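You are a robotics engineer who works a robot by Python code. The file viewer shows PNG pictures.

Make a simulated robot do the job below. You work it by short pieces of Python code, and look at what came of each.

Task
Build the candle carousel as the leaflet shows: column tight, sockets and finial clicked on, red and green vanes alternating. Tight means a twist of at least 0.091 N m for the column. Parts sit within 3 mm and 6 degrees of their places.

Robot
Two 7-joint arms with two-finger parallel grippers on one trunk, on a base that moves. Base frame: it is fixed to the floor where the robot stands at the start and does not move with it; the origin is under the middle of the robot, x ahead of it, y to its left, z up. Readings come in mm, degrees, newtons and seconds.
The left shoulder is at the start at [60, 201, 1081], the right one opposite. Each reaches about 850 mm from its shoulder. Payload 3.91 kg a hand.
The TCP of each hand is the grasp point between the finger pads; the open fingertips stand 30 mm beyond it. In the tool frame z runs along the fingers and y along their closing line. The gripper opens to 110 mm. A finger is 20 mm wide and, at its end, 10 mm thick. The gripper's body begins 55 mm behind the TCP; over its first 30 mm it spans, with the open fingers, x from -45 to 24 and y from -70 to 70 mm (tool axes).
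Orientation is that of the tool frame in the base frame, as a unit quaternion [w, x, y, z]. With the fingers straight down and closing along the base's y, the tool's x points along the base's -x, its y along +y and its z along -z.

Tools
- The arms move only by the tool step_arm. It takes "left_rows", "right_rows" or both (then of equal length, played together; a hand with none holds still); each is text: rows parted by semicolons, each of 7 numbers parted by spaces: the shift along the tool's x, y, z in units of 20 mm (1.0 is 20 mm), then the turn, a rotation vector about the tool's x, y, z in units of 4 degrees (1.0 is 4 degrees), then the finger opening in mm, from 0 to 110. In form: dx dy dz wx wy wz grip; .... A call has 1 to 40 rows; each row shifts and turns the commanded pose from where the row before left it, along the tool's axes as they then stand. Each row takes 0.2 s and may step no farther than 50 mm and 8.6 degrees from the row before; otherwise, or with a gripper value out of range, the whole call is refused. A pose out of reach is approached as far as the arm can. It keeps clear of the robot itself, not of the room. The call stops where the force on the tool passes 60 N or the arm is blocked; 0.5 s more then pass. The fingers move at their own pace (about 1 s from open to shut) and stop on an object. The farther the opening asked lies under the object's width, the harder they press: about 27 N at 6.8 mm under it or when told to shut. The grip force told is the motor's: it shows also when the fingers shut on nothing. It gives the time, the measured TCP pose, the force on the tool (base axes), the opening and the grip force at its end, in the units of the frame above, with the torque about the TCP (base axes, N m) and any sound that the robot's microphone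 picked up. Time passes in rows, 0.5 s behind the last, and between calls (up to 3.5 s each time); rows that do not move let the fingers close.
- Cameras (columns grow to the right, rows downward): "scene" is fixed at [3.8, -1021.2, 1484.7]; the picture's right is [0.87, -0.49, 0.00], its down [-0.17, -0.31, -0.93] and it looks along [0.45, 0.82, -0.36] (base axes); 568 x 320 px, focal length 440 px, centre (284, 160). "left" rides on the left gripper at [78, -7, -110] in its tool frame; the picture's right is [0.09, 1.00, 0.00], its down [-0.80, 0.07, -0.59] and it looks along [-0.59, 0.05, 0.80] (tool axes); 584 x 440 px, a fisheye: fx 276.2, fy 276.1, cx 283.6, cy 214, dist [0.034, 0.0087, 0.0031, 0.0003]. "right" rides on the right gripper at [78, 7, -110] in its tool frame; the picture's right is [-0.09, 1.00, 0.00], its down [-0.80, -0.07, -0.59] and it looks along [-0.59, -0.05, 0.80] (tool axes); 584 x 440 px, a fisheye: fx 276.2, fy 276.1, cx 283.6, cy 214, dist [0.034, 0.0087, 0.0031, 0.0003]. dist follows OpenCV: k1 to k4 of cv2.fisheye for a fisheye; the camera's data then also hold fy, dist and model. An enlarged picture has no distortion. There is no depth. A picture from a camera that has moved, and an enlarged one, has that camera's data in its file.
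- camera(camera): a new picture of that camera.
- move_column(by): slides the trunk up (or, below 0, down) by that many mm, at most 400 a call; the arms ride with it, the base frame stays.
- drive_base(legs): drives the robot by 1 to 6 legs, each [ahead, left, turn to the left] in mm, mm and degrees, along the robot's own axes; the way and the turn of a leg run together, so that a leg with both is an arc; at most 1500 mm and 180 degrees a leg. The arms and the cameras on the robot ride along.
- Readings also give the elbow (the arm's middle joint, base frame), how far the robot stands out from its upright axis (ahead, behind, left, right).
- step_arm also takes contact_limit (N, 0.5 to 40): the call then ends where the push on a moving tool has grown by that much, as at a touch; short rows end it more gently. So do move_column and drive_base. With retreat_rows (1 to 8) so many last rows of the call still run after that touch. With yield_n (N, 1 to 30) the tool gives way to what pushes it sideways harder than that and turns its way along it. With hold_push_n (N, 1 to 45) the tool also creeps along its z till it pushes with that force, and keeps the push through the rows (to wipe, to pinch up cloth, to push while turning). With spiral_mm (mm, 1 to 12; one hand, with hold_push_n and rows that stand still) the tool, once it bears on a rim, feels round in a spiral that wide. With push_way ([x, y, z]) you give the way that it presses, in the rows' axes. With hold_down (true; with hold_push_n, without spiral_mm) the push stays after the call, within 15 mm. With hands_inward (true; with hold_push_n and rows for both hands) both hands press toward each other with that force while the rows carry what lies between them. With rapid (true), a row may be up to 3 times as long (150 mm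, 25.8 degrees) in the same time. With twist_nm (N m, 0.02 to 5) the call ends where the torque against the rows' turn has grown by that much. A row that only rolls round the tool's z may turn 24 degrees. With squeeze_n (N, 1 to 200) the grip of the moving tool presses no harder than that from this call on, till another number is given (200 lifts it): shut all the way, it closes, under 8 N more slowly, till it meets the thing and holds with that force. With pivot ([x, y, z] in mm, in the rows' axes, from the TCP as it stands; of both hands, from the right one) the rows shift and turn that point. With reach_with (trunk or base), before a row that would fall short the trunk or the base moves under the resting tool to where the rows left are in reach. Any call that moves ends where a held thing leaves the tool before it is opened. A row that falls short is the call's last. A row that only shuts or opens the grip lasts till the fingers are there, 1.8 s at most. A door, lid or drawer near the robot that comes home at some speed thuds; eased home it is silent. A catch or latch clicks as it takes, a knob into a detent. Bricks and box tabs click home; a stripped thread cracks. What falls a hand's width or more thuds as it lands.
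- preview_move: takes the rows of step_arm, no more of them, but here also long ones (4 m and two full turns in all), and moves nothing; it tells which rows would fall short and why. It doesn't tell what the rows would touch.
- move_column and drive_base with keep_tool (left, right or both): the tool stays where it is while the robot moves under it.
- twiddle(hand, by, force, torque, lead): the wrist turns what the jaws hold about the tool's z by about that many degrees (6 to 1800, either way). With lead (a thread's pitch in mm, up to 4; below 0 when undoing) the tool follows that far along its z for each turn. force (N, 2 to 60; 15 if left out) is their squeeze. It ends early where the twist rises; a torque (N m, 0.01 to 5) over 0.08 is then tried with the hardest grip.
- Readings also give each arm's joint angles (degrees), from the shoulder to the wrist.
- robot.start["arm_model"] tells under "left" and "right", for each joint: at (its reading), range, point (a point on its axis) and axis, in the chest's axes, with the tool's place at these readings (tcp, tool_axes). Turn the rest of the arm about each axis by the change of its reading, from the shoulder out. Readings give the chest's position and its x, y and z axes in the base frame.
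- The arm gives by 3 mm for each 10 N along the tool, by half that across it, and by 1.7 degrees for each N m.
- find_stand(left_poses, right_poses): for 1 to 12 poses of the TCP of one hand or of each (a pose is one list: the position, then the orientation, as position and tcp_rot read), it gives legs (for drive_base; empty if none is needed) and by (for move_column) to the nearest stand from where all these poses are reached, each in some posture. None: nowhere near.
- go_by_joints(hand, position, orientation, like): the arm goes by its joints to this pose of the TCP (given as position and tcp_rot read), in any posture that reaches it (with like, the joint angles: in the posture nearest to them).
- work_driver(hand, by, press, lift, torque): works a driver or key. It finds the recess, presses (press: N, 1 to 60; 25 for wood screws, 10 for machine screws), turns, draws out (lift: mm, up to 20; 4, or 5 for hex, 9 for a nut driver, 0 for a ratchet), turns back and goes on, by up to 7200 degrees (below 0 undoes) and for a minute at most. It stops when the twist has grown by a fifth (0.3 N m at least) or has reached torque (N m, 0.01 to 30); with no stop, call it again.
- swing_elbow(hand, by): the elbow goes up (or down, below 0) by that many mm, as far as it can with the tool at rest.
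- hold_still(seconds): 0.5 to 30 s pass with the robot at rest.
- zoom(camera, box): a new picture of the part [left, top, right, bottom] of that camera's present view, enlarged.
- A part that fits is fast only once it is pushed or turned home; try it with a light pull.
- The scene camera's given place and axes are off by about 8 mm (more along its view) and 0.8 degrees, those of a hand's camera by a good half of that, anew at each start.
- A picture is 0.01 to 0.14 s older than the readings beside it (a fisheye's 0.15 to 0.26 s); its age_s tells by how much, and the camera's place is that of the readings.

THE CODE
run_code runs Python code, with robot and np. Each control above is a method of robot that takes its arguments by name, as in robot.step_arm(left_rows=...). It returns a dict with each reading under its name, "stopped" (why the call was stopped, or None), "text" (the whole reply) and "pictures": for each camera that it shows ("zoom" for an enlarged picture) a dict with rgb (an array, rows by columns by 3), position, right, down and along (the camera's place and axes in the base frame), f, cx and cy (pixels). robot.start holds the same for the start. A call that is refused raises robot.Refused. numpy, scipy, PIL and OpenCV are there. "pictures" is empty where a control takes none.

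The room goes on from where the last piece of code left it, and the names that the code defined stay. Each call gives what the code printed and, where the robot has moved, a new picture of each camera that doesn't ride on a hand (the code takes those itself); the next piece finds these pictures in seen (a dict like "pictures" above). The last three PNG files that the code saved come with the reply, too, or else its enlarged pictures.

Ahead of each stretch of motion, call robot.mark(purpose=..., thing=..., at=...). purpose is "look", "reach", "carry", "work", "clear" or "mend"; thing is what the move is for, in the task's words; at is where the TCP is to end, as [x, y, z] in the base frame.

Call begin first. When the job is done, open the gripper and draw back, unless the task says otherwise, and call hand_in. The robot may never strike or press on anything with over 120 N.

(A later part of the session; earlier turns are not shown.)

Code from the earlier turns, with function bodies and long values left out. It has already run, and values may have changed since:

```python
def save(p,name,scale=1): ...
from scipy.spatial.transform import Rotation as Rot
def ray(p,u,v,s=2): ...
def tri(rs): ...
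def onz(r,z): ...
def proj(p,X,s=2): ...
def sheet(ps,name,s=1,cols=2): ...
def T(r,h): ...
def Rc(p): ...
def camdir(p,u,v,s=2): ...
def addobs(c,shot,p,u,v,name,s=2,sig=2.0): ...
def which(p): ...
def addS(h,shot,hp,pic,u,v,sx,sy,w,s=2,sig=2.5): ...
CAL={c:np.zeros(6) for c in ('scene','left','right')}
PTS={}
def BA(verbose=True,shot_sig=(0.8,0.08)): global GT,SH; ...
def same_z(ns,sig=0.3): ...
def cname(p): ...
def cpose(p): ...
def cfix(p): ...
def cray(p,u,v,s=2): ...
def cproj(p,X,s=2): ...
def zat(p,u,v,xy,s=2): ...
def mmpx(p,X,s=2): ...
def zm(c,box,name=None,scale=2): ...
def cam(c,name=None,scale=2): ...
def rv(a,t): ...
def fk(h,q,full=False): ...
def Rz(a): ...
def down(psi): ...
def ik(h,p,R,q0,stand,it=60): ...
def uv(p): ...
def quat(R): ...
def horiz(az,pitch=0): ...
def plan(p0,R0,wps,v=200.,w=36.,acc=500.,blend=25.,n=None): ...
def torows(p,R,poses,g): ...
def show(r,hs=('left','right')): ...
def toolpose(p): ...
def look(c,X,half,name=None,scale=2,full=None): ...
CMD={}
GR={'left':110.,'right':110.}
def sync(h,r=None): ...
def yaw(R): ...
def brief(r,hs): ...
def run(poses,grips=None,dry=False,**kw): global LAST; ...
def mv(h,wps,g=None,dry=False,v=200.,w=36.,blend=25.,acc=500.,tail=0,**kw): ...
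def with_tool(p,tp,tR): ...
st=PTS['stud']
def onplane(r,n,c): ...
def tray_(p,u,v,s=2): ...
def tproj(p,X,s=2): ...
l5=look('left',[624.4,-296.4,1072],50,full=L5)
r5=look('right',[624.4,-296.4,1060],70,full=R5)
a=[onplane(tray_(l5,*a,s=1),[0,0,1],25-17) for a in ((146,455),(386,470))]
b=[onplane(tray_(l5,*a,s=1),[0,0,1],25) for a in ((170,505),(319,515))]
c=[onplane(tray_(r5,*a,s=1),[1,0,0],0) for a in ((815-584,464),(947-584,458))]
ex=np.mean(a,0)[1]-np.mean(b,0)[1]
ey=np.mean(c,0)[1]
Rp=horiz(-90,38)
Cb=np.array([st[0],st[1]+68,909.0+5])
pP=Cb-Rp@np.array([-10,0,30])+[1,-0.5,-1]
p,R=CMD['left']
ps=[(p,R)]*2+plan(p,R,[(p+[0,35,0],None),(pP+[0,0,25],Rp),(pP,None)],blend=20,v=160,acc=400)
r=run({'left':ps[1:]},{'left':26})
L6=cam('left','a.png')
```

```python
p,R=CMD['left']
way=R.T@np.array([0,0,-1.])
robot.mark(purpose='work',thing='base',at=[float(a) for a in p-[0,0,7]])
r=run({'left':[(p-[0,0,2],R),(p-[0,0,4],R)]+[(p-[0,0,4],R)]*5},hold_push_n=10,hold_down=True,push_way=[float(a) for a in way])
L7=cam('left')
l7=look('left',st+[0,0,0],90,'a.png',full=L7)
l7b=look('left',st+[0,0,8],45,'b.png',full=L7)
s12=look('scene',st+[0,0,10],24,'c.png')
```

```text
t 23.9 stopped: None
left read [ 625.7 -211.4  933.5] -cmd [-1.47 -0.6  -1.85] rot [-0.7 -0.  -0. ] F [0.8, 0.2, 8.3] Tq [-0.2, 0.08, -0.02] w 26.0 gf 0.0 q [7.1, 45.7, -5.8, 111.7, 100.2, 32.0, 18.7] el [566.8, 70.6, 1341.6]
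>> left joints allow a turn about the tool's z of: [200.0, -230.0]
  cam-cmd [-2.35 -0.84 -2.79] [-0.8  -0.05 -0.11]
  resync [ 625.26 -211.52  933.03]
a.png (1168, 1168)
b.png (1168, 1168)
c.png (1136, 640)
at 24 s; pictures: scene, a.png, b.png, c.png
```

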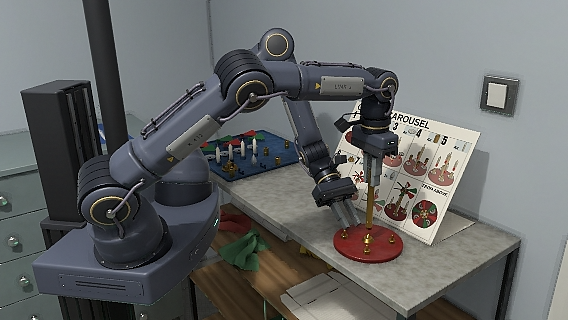

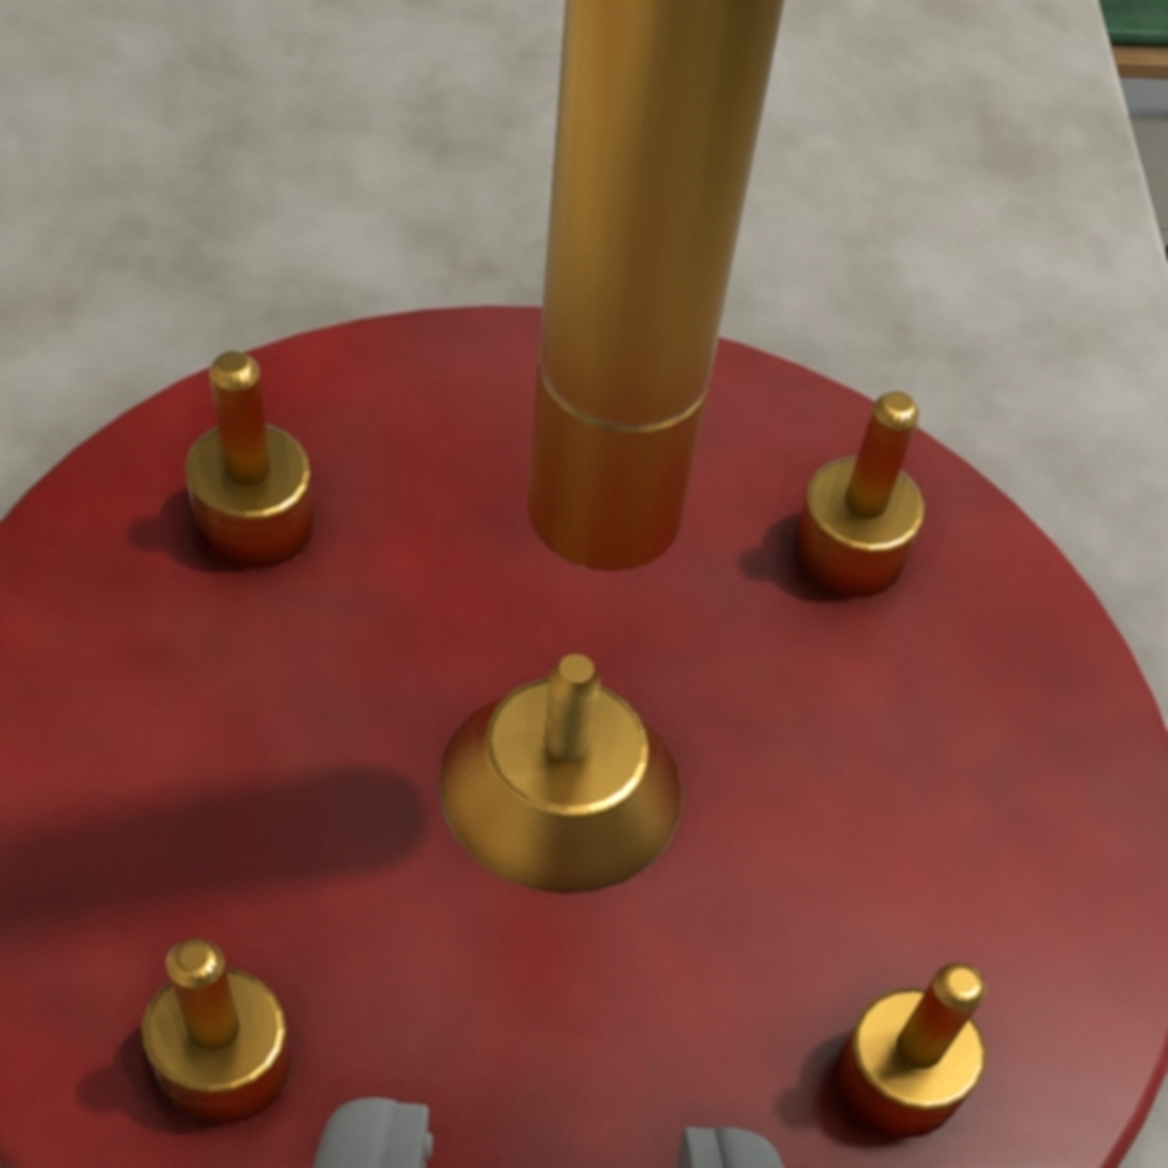

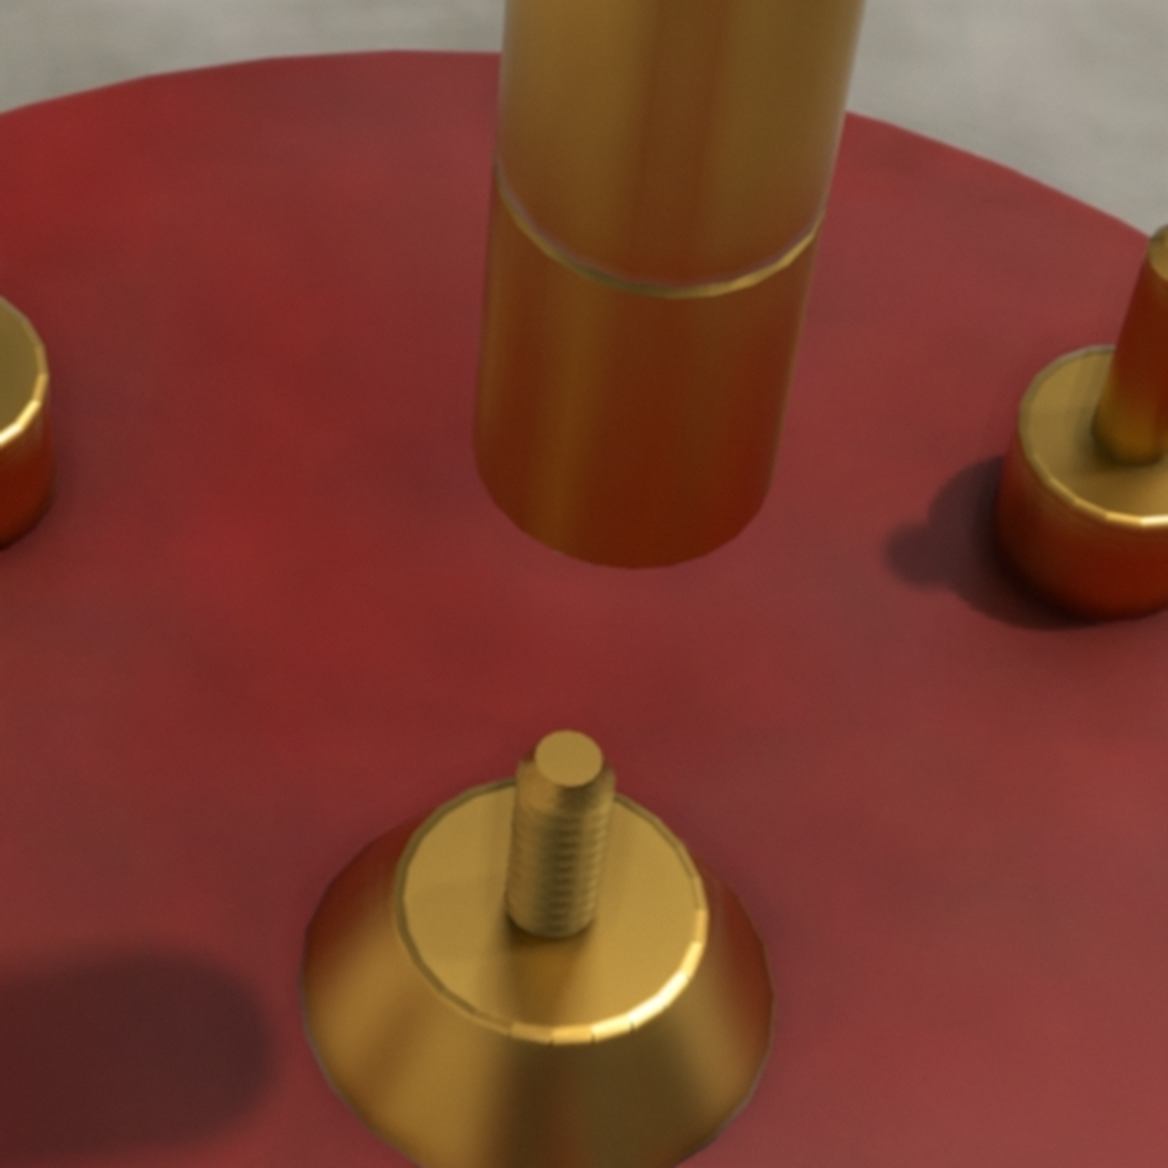

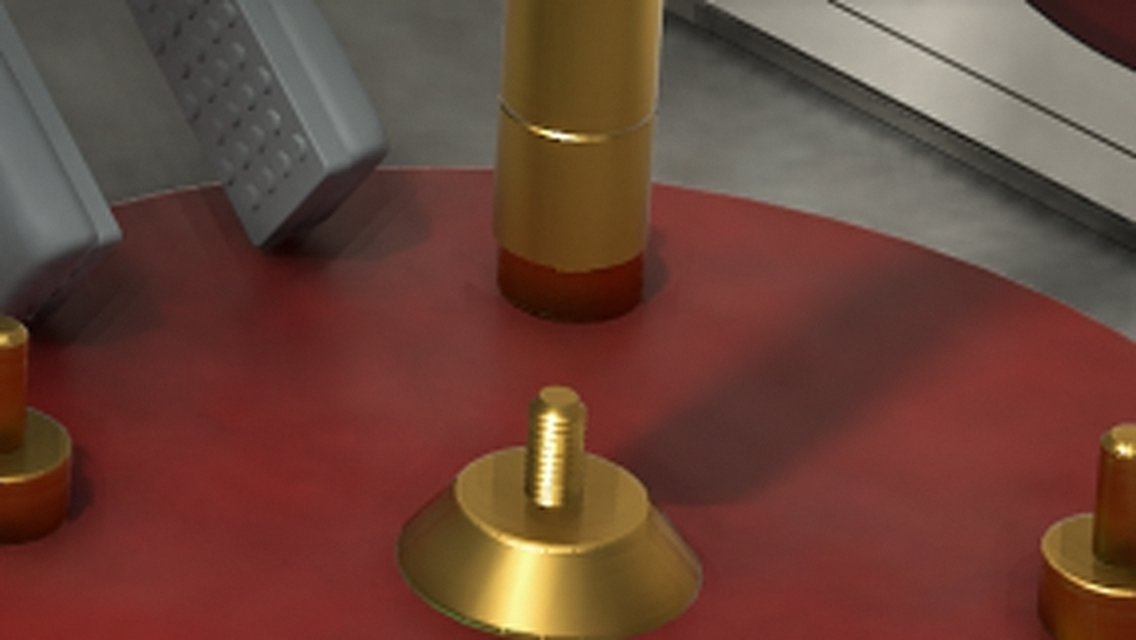

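```python
for k,(u,v) in {'pE':(234,363),'pN':(898,406),'pF':(195,958),'pW':(961,983),'stud':(576,668)}.items(): addobs('left','left7',l7,u,v,k,2,1.5)
addobs('left','left7',l7b,626,448,'k7foot',2,4);addobs('scene','s',s12,572.5,231,'k7foot',2,2)
addobs('scene','s',s12,559,396,'stud',2,2)
BA(False,shot_sig=(1.1,0.08));print(CAL,SH['left7'])
for k in ('stud','pN','pW','pE','pF','k7foot'): print(k,PTS[k])
def shotfix(p,s):
    q=dict(p);M=Rot.from_rotvec(np.radians(SH[s][3:])).as_matrix();q.update(position=np.array(p['position'])+SH[s][:3],right=M@p['right'],down=M@p['down'],along=M@p['along']);return q
Xs=tri([cray(shotfix(l7b,'left7'),568,758),cray(s12,559,396)]);Xf=tri([cray(shotfix(l7b,'left7'),626,448),cray(s12,572.5,231)]);print(Xs,Xf,Xf[0]-Xs[0])
print('upper',onplane(cray(shotfix(l7,'left7'),674,0),[0,1,0],Xf[0][1]))
print('boss top',zat(shotfix(l7b,'left7'),553,905,Xs[0]),zat(s12,552,497,Xs[0]),'collar',zat(shotfix(l7,'left7'),213,1028,PTS['pF']),zat(shotfix(l7,'left7'),248,470,PTS['pE']))
```

```text
big ('right', 'tip', -1, 1, 110.0) [-0.27 -2.34]
{'scene': array([ -6.35,  -5.67, -15.58,  -0.28,  -0.44,   0.67]), 'left': array([-1.28,  0.66,  4.1 ,  0.04, -0.07, -0.08]), 'right': array([ 0.7 , -4.21,  3.47,  0.16,  0.29, -0.25])} [ 0.1   0.73  1.55 -0.    0.02  0.02]
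stud [ 625.77 -296.12  927.25]
pN [ 587.59 -339.46  929.09]
pW [ 582.18 -257.79  929.07]
pE [ 669.42 -334.23  929.2 ]
pF [ 663.94 -252.54  929.1 ]
k7foot [ 624.98 -297.16  947.6 ]
(array([ 625.77, -296.09,  927.25]), [0.0, 0.0]) (array([ 624.96, -297.13,  947.61]), [0.2, 0.2]) [-0.8  -1.04 20.35]
upper [ 624.89 -297.13  989.84]
boss top 915.156531666755 915.039922670546 collar 915.2417440706147 915.0426138554334
at 24 s; pictures: none, as the robot has not moved
```

```python
p,R=CMD['right']
robot.mark(purpose='carry',thing='column',at=[626,-296,1068])
r=mv('right',[(p+[0.8,1.0,-18.0],None)],v=60,acc=150)
L7=cam('left')
l7b=zm('left',[245,50,335,140],'a.png')
s12=look('scene',st+[0,0,10],24,'b.png')
```

```text
t 25.6 stopped: None
right read [ 626.1 -295.5 1075.5] -cmd [-1.6 -0.6  0.5] rot [ 0.01 -0.11 -0.  ] F [0.2, -0.2, 0.2] Tq [0.01, -0.01, 0.01] w 15.3 gf 26.6 q [-27.9, 61.4, 5.8, 49.4, -22.4, 80.6, -1.4] el [313.4, -284.5, 1330.8]
>> right joints allow a turn about the tool's z of: [190.0, -180.0]
  cam-cmd [-1.36  0.37  1.61] [ 0.01 -0.04  0.19]
a.png (1168, 1168)
b.png (1136, 640)
at 26 s; pictures: scene, a.png, b.png
```

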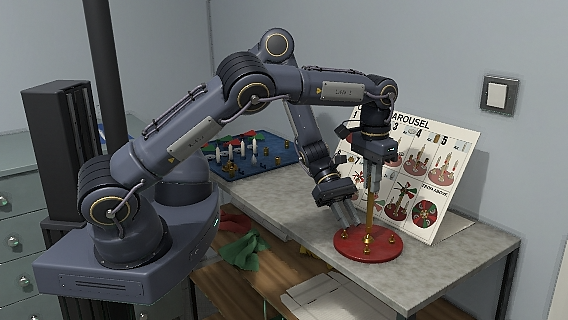

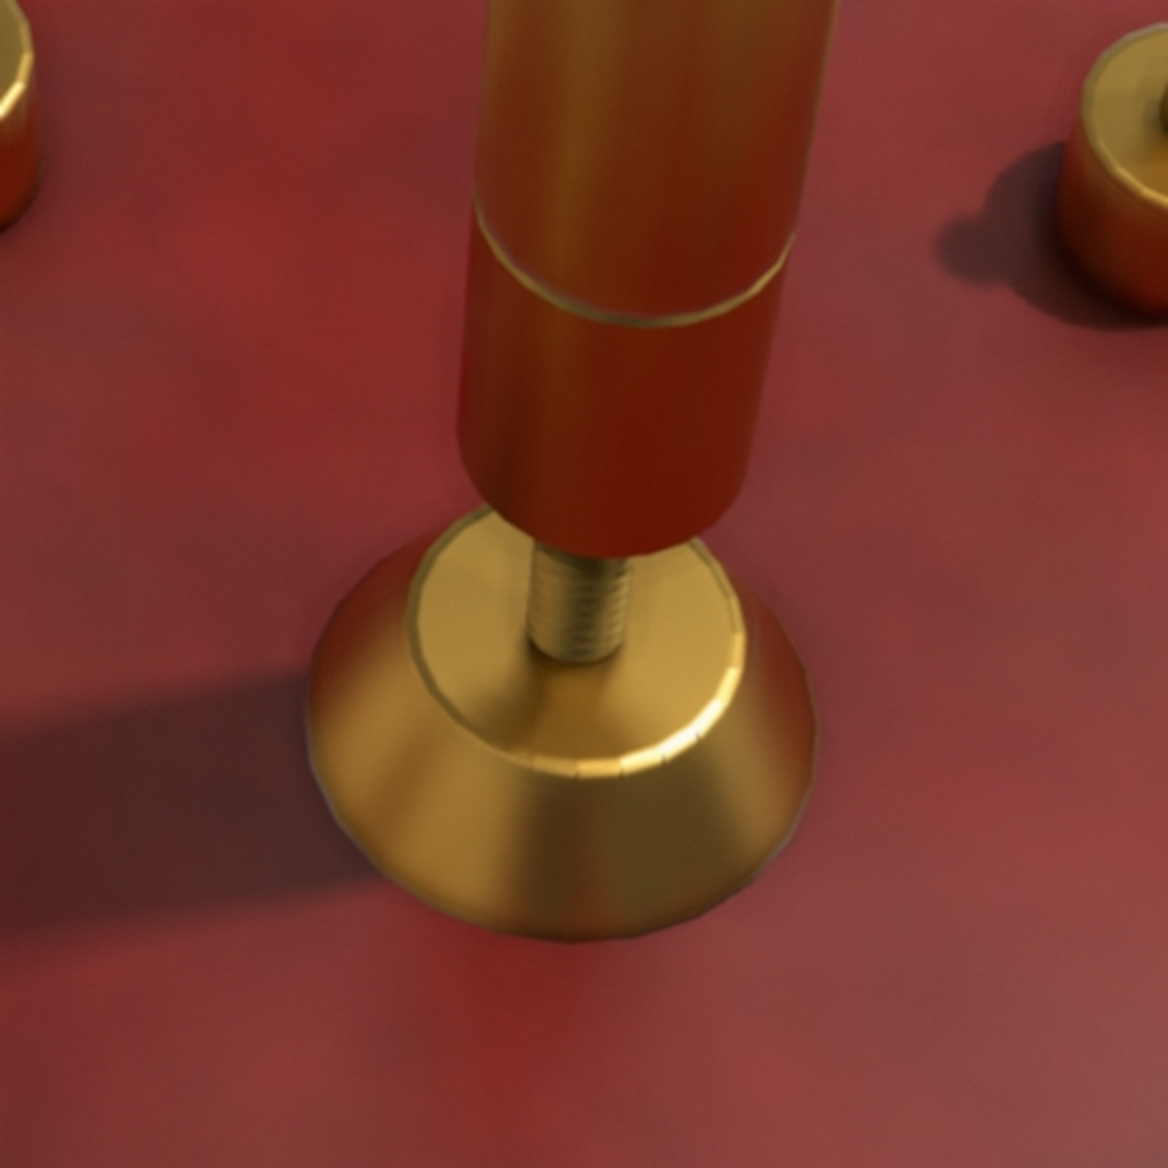

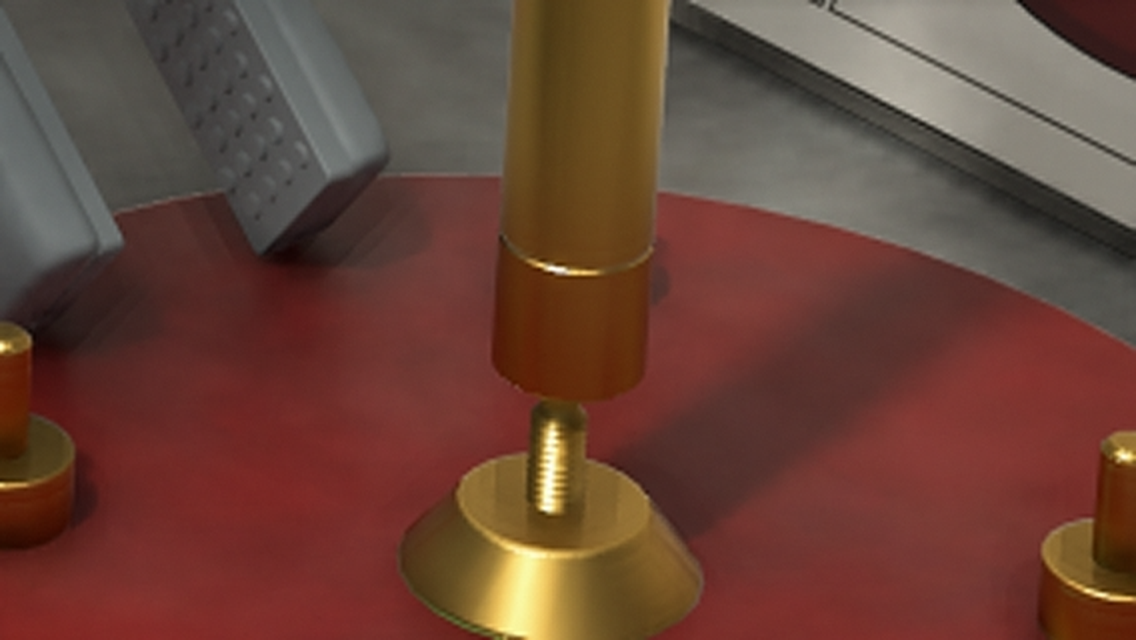

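```python
Xs=tri([cray(l7b,577,628),cray(s12,554,503)]);Xf=tri([cray(l7b,604,437),cray(s12,569,360)]);d=Xf[0]-Xs[0];print(Xs,Xf,d)
```

```text
(array([ 625.72, -295.69,  915.02]), [0.2, 0.2]) (array([ 626.4 , -294.61,  931.19]), [1.0, 1.0]) [ 0.67  1.08 16.17]
at 26 s; pictures: none, as the robot has not moved
```

```python
def bear(rs):
    A=[];b=[]
    for o,d in rs:
        n=np.array([-d[1],d[0]]);n/=np.linalg.norm(n);A.append(n);b.append(n@o[:2])
    return np.linalg.lstsq(np.array(A),np.array(b),rcond=None)[0]
def mid(p,a,b,s=2):
    o,d1=cray(p,*a,s);_,d2=cray(p,*b,s)
    h1=d1[:2]/np.linalg.norm(d1[:2]);h2=d2[:2]/np.linalg.norm(d2[:2]);h=h1+h2
    return o,np.r_[h/np.linalg.norm(h),0]
f=bear([mid(l7b,(458,400),(750,440)),mid(s12,(492,350),(647,355))])
s_=bear([mid(l7b,(529,615),(626,625)),mid(s12,(526,490),(582,493))])
s2_=bear([mid(l7b,(308,710),(818,735)),mid(s12,(399,562),(703,582))])
print(f,s_,s2_,f-s_,f-s2_)
```

```text
[ 625.47 -297.11] [ 625.59 -295.97] [ 625.8  -296.01] [-0.12 -1.14] [-0.32 -1.1 ]
at 26 s; pictures: none, as the robot has not moved
```

```python
p,R=CMD['right']
q1=p+[0.2,0.9,-1.5];q2=p+[0.2,0.9,-3.5]
r=run({'right':[(q1,R),(q2,R)]+[(q2,R)]*6},hold_push_n=4)
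brief(r,['left'])
l7b=zm('left',[245,50,335,140],'a.png')
s12=look('scene',st+[0,0,10],24,'b.png')
```

```text
t 27.5 stopped: None
right read [ 625.6 -296.4 1063.3] -cmd [-2.3 -2.4 -8.2] rot [-0.21  0.12  0.11] F [-2.5, -2.3, 5.6] Tq [-0.17, 0.19, 0.0] w 15.3 gf 26.3 q [-27.6, 62.2, 5.6, 50.4, -22.6, 79.0, -1.1] el [316.6, -288.2, 1330.0]
>> right joints allow a turn about the tool's z of: [190.0, -180.0]
  cam-cmd [-1.3  -0.37 -7.48] [-0.11  0.18  0.11]
  resync [ 626.1  -295.39 1063.66]
t 27.5 stopped: None
left read [ 625.7 -211.7  933.5] -cmd [ 0.44 -0.18  0.47] rot [-0.01  0.01  0.22] F [0.4, -0.1, 11.2] Tq [-0.21, 0.07, 0.02] w 26.0 gf 0.0 q [7.1, 45.8, -5.8, 111.6, 100.0, 32.1, 18.9] el [570.9, 67.9, 1344.3]
>> right joints allow a turn about the tool's z of: [190.0, -180.0]
a.png (1168, 1168)
b.png (1136, 640)
at 27 s; pictures: scene, a.png, b.png
```

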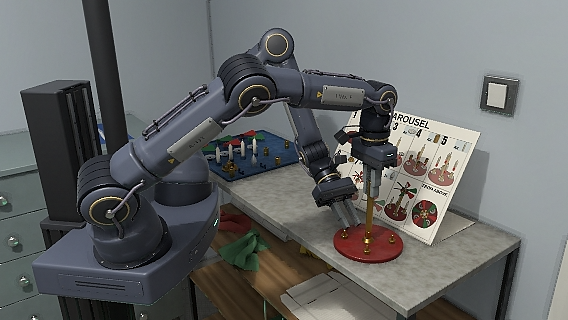

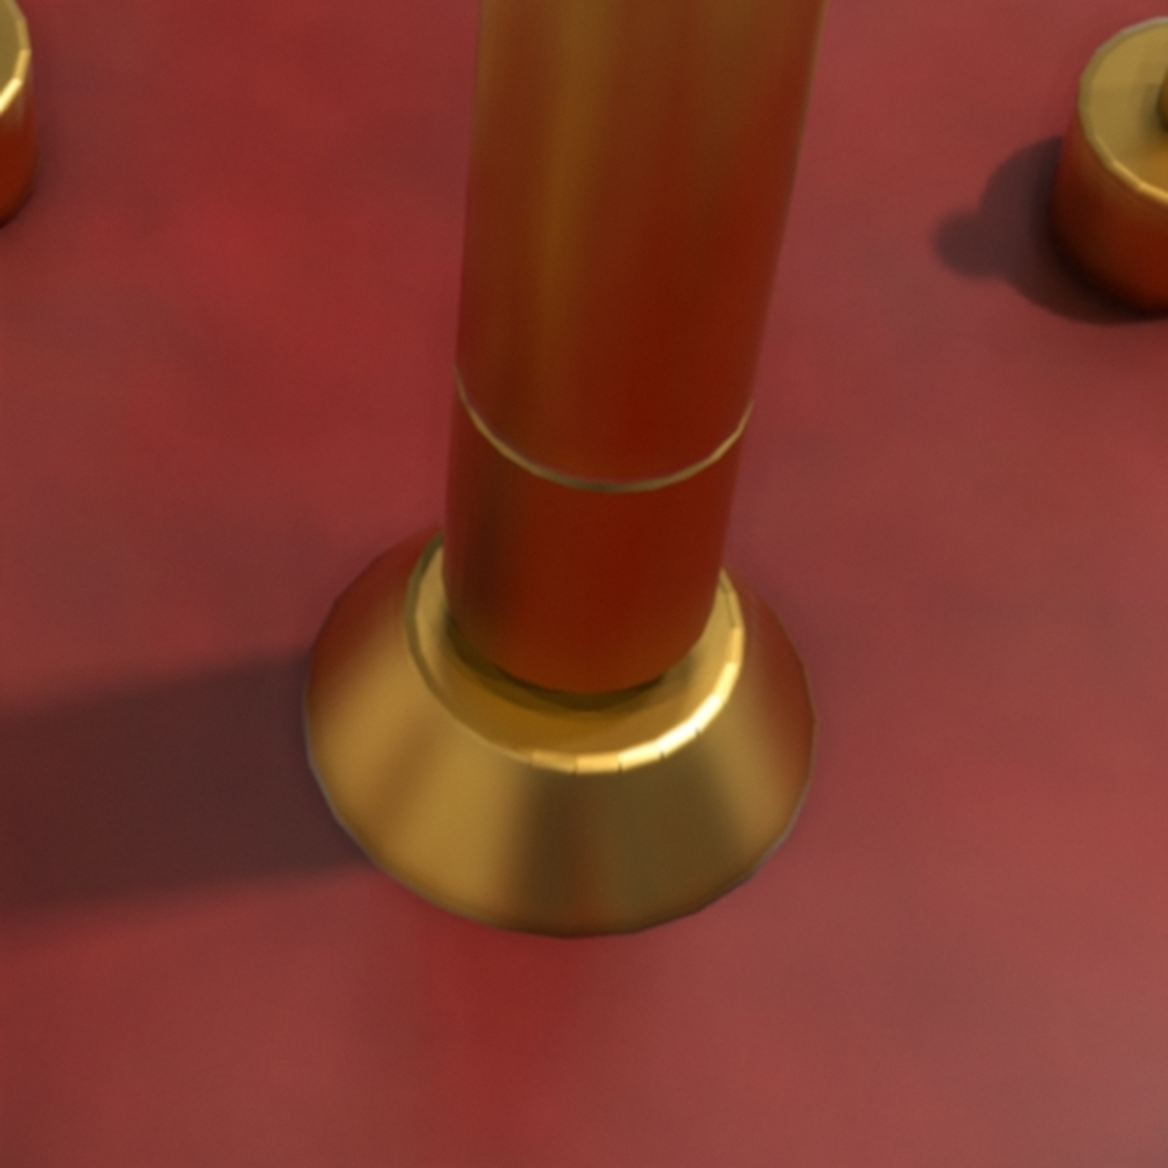

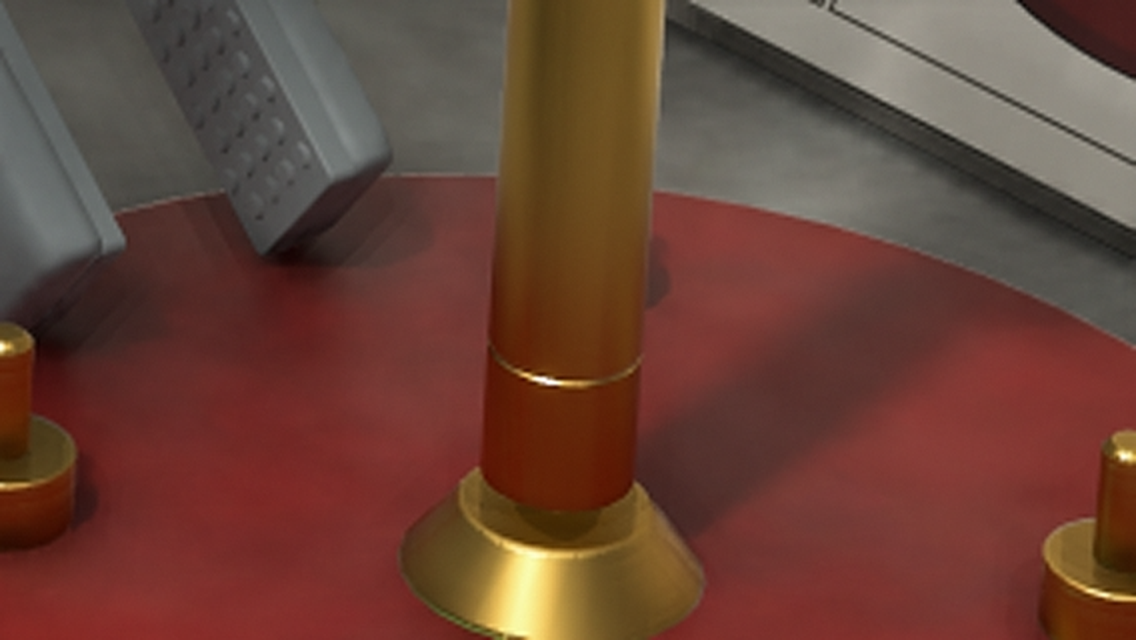

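```python
p,R=CMD['right']
robot.mark(purpose='work',thing='column',at=[626,-296,1060])
q1=p+[-0.7,-0.7,0]
r=run({'right':[(q1,R)]*4},hold_push_n=4)
```

```text
t 28.4 stopped: None
right read [ 625.5 -296.4 1063.3] -cmd [ 0.1  -0.31 -0.36] rot [-0.1  -0.17  0.01] F [0.3, -3.1, 3.5] Tq [-0.01, 0.15, 0.0] w 15.3 gf 27.1 q [-27.6, 61.9, 5.6, 50.8, -22.6, 78.8, -1.1] el [316.4, -286.3, 1326.6]
>> right joints allow a turn about the tool's z of: [190.0, -180.0]
  cam-cmd [1.02 1.73 0.35] [-0.01 -0.06  0.02]
  resync [ 625.96 -295.38 1063.65]
at 28 s; pictures: scene
```

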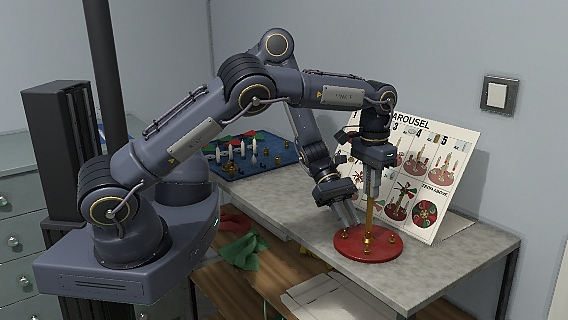

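```python
r=robot.twiddle(hand='right',by=1800,force=15,torque=0.13,lead=1.0);LAST=r
print(r['text'])
l7b=zm('left',[245,50,335,140],'a.png')
s12=look('scene',st+[0,0,10],50,'b.png')
```

```text
time: 106.0
left_position: [626.0, -211.1, 933.5]
left_tcp_rot: [0.314, 0.634, -0.634, 0.314]
left_contact_force: [0.2, 0.3, 9.4]
left_mean force: [0.02, 0.06, 9.66]
left_still pressing with: 10
left_wrist_torque: [-0.16, 0.03, -0.02]
left_grip_width: 26.0
left_gripper_force: 0.2
left_joint angles: [7.3, 45.7, -5.5, 111.7, 100.0, 31.8, 18.7]
left_elbow: [570.2, 70.0, 1344.0]
right_position: [626.4, -296.8, 1060.4]
right_tcp_rot: [0.003, 0.002, 1.0, -0.002]
right_contact_force: [0.1, -0.4, -0.2]
right_mean force: [-0.39, -0.11, -0.56]
right_wrist_torque: [-0.01, 0.02, 0.01]
right_grip_width: 25.2
right_gripper_force: 0.1
right_joint angles: [-29.7, 61.8, 0.2, 51.3, -18.1, 77.5, -2.7]
right_elbow: [320.3, -276.2, 1330.2]
trunk travel left (down, up): [-576.0, 14.0]
robot x, y, heading: [142.2, 10.4, -38.0]
stands out: [624.0, 287.0, 378.0, 295.0]
chest position: [143.5, 11.6, 1131.6]
chest axes: [[0.7845, -0.6201, -0.002], [0.6201, 0.7845, -0.0007], [0.002, -0.0007, 1.0]]
fingers rolled: 1074.0
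strokes: 10
stopped: the twist at the wrist rose to the torque asked for
a.png (1168, 1168)
b.png (1136, 640)
at 106 s; pictures: scene, a.png, b.png
```

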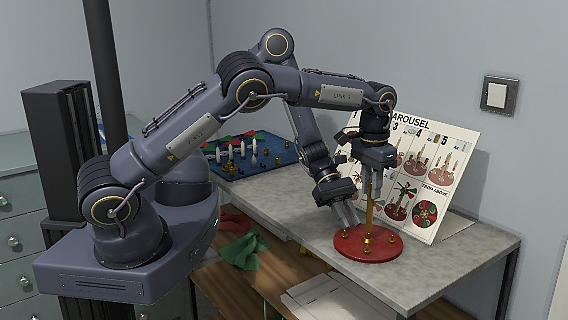

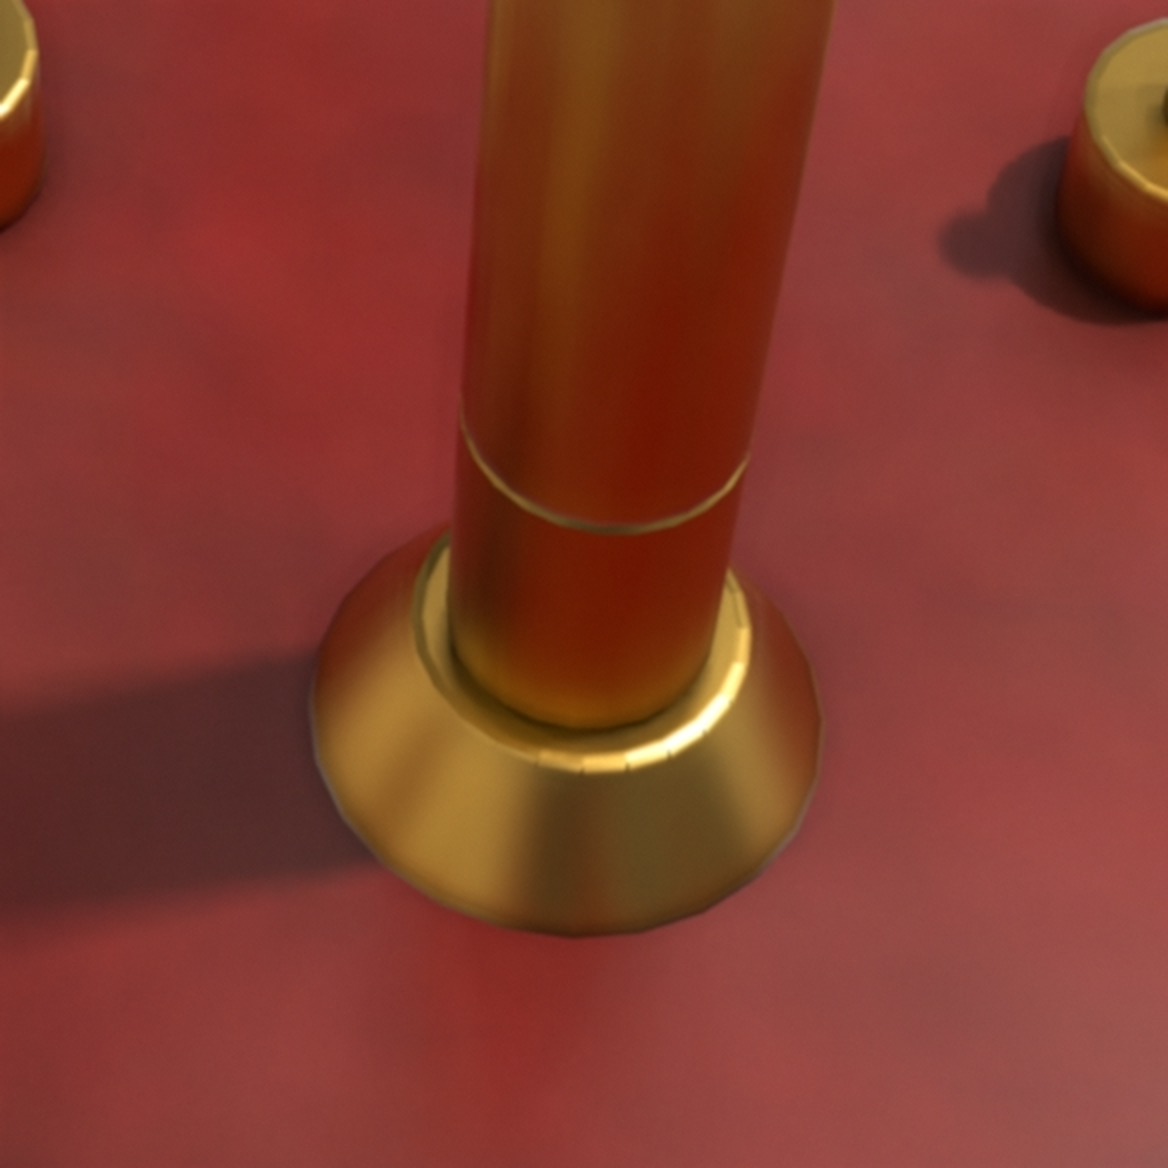

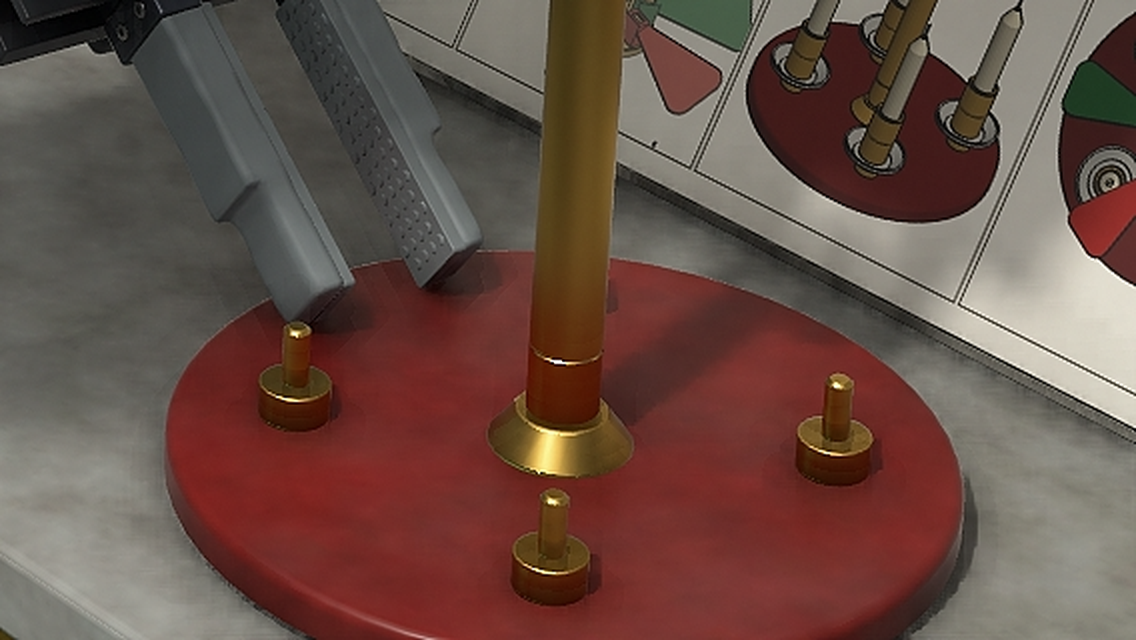

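```python
sync('right');GR['right']=25.
p,R=CMD['right']
ps=[(p,R)]+[(p,R@Rz(0.5*i)) for i in range(1,17)]
r=run({'right':ps},{'right':0},twist_nm=0.12,squeeze_n=200)
print(yaw(R),yaw(CMD['right'][1]))
print([robot.camera(camera='right').get('right_wrist_torque') for i in range(3)])
```

```text
t 107.6 stopped: stopped in row 4 (right hand): the torque grew by the amount asked; the commanded pose is now the measured one
right read [ 625.9 -296.9 1059.8] -cmd [-0.76 -1.53 -1.02] rot [0.14 0.24 7.72] F [-0.1, 1.1, -0.1] Tq [0.05, -0.03, 0.04] w 15.1 gf 27.1 q [-29.7, 62.0, 0.2, 51.0, -18.0, 77.7, -2.6] el [319.0, -277.4, 1330.8]
>> right joints allow a turn about the tool's z of: [190.0, -180.0] | stopped in row 4 (right hand): the torque grew by the amount asked; the commanded pose is now the measured one
  cam-cmd [0.76 0.19 0.24] [0.09 0.21 7.75]
  resync [ 626.66 -296.04 1060.43]
179.82244079075775 179.5700731788665
[None, None, None]
at 108 s; pictures: scene
```

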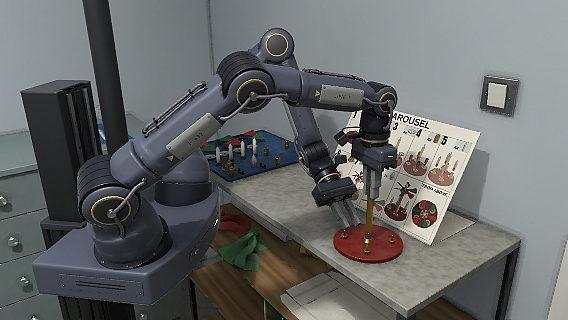

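```python
def pitched(psi,tilt):   # tool leaning forward by tilt, camera behind and below
    return down(psi)@rv([0,1,0],np.radians(-tilt))
print(pitched(185,40))
sync('left')
p,R=CMD['right']
Rpk=pitched(183,40);ppk=np.array([385,-310,1115.])
psR=[(p,R)]+plan(p,R,[(p+[-45,0,12],None),(ppk,Rpk)],blend=25)
p,R=CMD['left'];d1=PTS['d1']
pre=np.array([d1[0]+1.5,d1[1]-1,958])
psL=plan(p,R,[(p+[0,12,25],None),((615,-130,1000),None),((540,200,1050),down(187)),((pre[0]+3,pre[1]-20,1035),None),(pre,None)],blend=40)
gl=[26]*3+[52]*(len(psL)-3)
run({'left':psL,'right':psR},{'left':gl,'right':[40,40,40,40,110]},dry=True)
for p_,R_ in psL: print(p_.round(0),(p_+R_@[0,0,30]).round(0),(p_+R_@[78,0,-110]).round(0))
for p_,R_ in psR: print('R',p_.round(0),(p_+R_@[0,0,30]).round(0),(p_+R_@[-45,0,-55]).round(0))
```

```text
[[-0.76 -0.09  0.64]
 [-0.07  1.    0.06]
 [-0.64  0.   -0.77]]
26 rows: every row is in reach
[ 625. -206.  941.] [ 625. -230.  923.] [ 625. -166. 1070.]
[ 623. -187.  963.] [ 623. -211.  945.] [ 623. -147. 1092.]
[ 619. -155.  985.] [ 619. -179.  966.] [ 619. -115. 1113.]
[ 613. -124.  999.] [ 613. -148.  981.] [ 613.  -87. 1129.]
[ 608.  -99. 1005.] [ 606. -121.  985.] [ 604.  -67. 1136.]
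[ 602.  -74. 1008.] [599. -95. 987.] [ 595.  -49. 1141.]
[ 597.  -49. 1012.] [593. -69. 990.] [ 585.  -31. 1145.]
[ 591.  -25. 1016.] [586. -42. 992.] [ 574.  -12. 1149.]
[ 585.    0. 1020.] [580. -16. 995.] [ 563.    7. 1152.]
[ 580.   25. 1023.] [574.  11. 997.] [ 551.   27. 1155.]
[ 574.   50. 1027.] [ 569.   38. 1000.] [ 539.   47. 1157.]
[ 569.   75. 1031.] [ 564.   65. 1003.] [ 526.   69. 1159.]
[ 563.   99. 1035.] [ 558.   92. 1006.] [ 514.   91. 1160.]
[ 557.  124. 1039.] [ 554.  118. 1009.] [ 501.  114. 1161.]
[ 552.  149. 1042.] [ 549.  145. 1013.] [ 488.  138. 1161.]
[ 546.  174. 1046.] [ 544.  172. 1016.] [ 476.  163. 1161.]
[ 540.  201. 1049.] [ 539.  200. 1019.] [ 464.  191. 1160.]
[ 532.  236. 1048.] [ 532.  236. 1018.] [ 454.  227. 1158.]
[ 523.  275. 1045.] [ 523.  275. 1015.] [ 446.  266. 1155.]
[ 514.  314. 1043.] [ 514.  314. 1013.] [ 437.  305. 1153.]
[ 506.  353. 1040.] [ 506.  353. 1010.] [ 428.  343. 1150.]
[ 497.  392. 1037.] [ 497.  392. 1007.] [ 420.  382. 1147.]
[ 490.  425. 1028.] [490. 425. 998.] [ 412.  415. 1138.]
[487. 441. 996.] [487. 441. 966.] [ 410.  431. 1106.]
[486. 448. 968.] [486. 448. 938.] [ 408.  439. 1078.]
[485. 451. 958.] [485. 451. 928.] [ 408.  441. 1068.]
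R [ 627. -296. 1060.] [ 627. -296. 1030.] [ 672. -296. 1115.]
R [ 618. -296. 1063.] [ 618. -296. 1033.] [ 663. -296. 1118.]
R [ 590. -296. 1070.] [ 591. -296. 1040.] [ 635. -296. 1125.]
R [ 555. -298. 1078.] [ 558. -298. 1048.] [ 595. -298. 1137.]
R [ 521. -300. 1086.] [ 527. -300. 1056.] [ 553. -300. 1149.]
R [ 487. -303. 1093.] [ 497. -302. 1065.] [ 511. -303. 1160.]
R [ 452. -305. 1100.] [ 466. -305. 1073.] [ 468. -305. 1170.]
R [ 418. -308. 1108.] [ 435. -307. 1083.] [ 426. -308. 1178.]
R [ 393. -309. 1113.] [ 412. -308. 1090.] [ 395. -309. 1184.]
R [ 385. -310. 1115.] [ 404. -309. 1092.] [ 384. -310. 1186.]
at 108 s; pictures: scene
```

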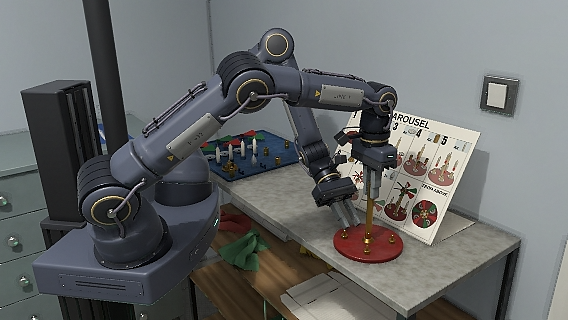

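```python
p,R=CMD['left']
psL=[(p,R)]+plan(p,R,[(p+[0,12,25],None),((615,-130,1000),None),((560,200,1050),down(187)),((pre[0]+2,pre[1]-6,1040),None),(pre+[0,0,2],None)],blend=36)
gl=[26]*4+[52]
robot.mark(purpose='reach',thing='dish',at=[483,451,938])
r=run({'left':psL,'right':psR},{'left':gl,'right':[40,40,40,40,110]})
L8=cam('left');R8=cam('right');sheet([L8,R8],'a.png')
l8=look('left',PTS['d1'],75,'b.png',full=L8)
r8=look('right',st+[0,0,70],90,'c.png',full=R8)
```

```text
t 114.6 stopped: None
left read [483.9 450.6 964. ] -cmd [-1.54 -0.06  4.  ] rot [0.56 0.15 0.34] F [0.3, 0.4, -0.6] Tq [0.0, -0.02, -0.01] w 52.1 gf 0.0 q [-19.9, -28.8, -104.3, 112.5, -41.2, 44.8, -19.6] el [288.4, 345.5, 1389.9]
right read [ 384.6 -309.6 1112.8] -cmd [-0.4  0.4 -2.2] rot [ 0.11 -0.02 -0.28] F [-0.4, -0.2, 0.0] Tq [-0.01, 0.0, 0.02] w 110.2 gf 0.0 q [-7.9, 1.8, 6.6, 131.2, 1.4, 16.9, -33.2] el [-0.2, -280.2, 1449.1]
>> left joints allow a turn about the tool's z of: [170.0, -220.0] | right joints allow a turn about the tool's z of: [210.0, -140.0]
  cam-cmd [-1.45 -0.2   2.87] [0.53 0.22 0.21]
  cam-cmd [ 0.22  2.23 -0.52] [ 0.13  0.04 -0.12]
a.png (1168, 440) 584 440
b.png (1168, 1168)
c.png (1168, 1168)
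at 115 s; pictures: scene, a.png, b.png, c.png
```

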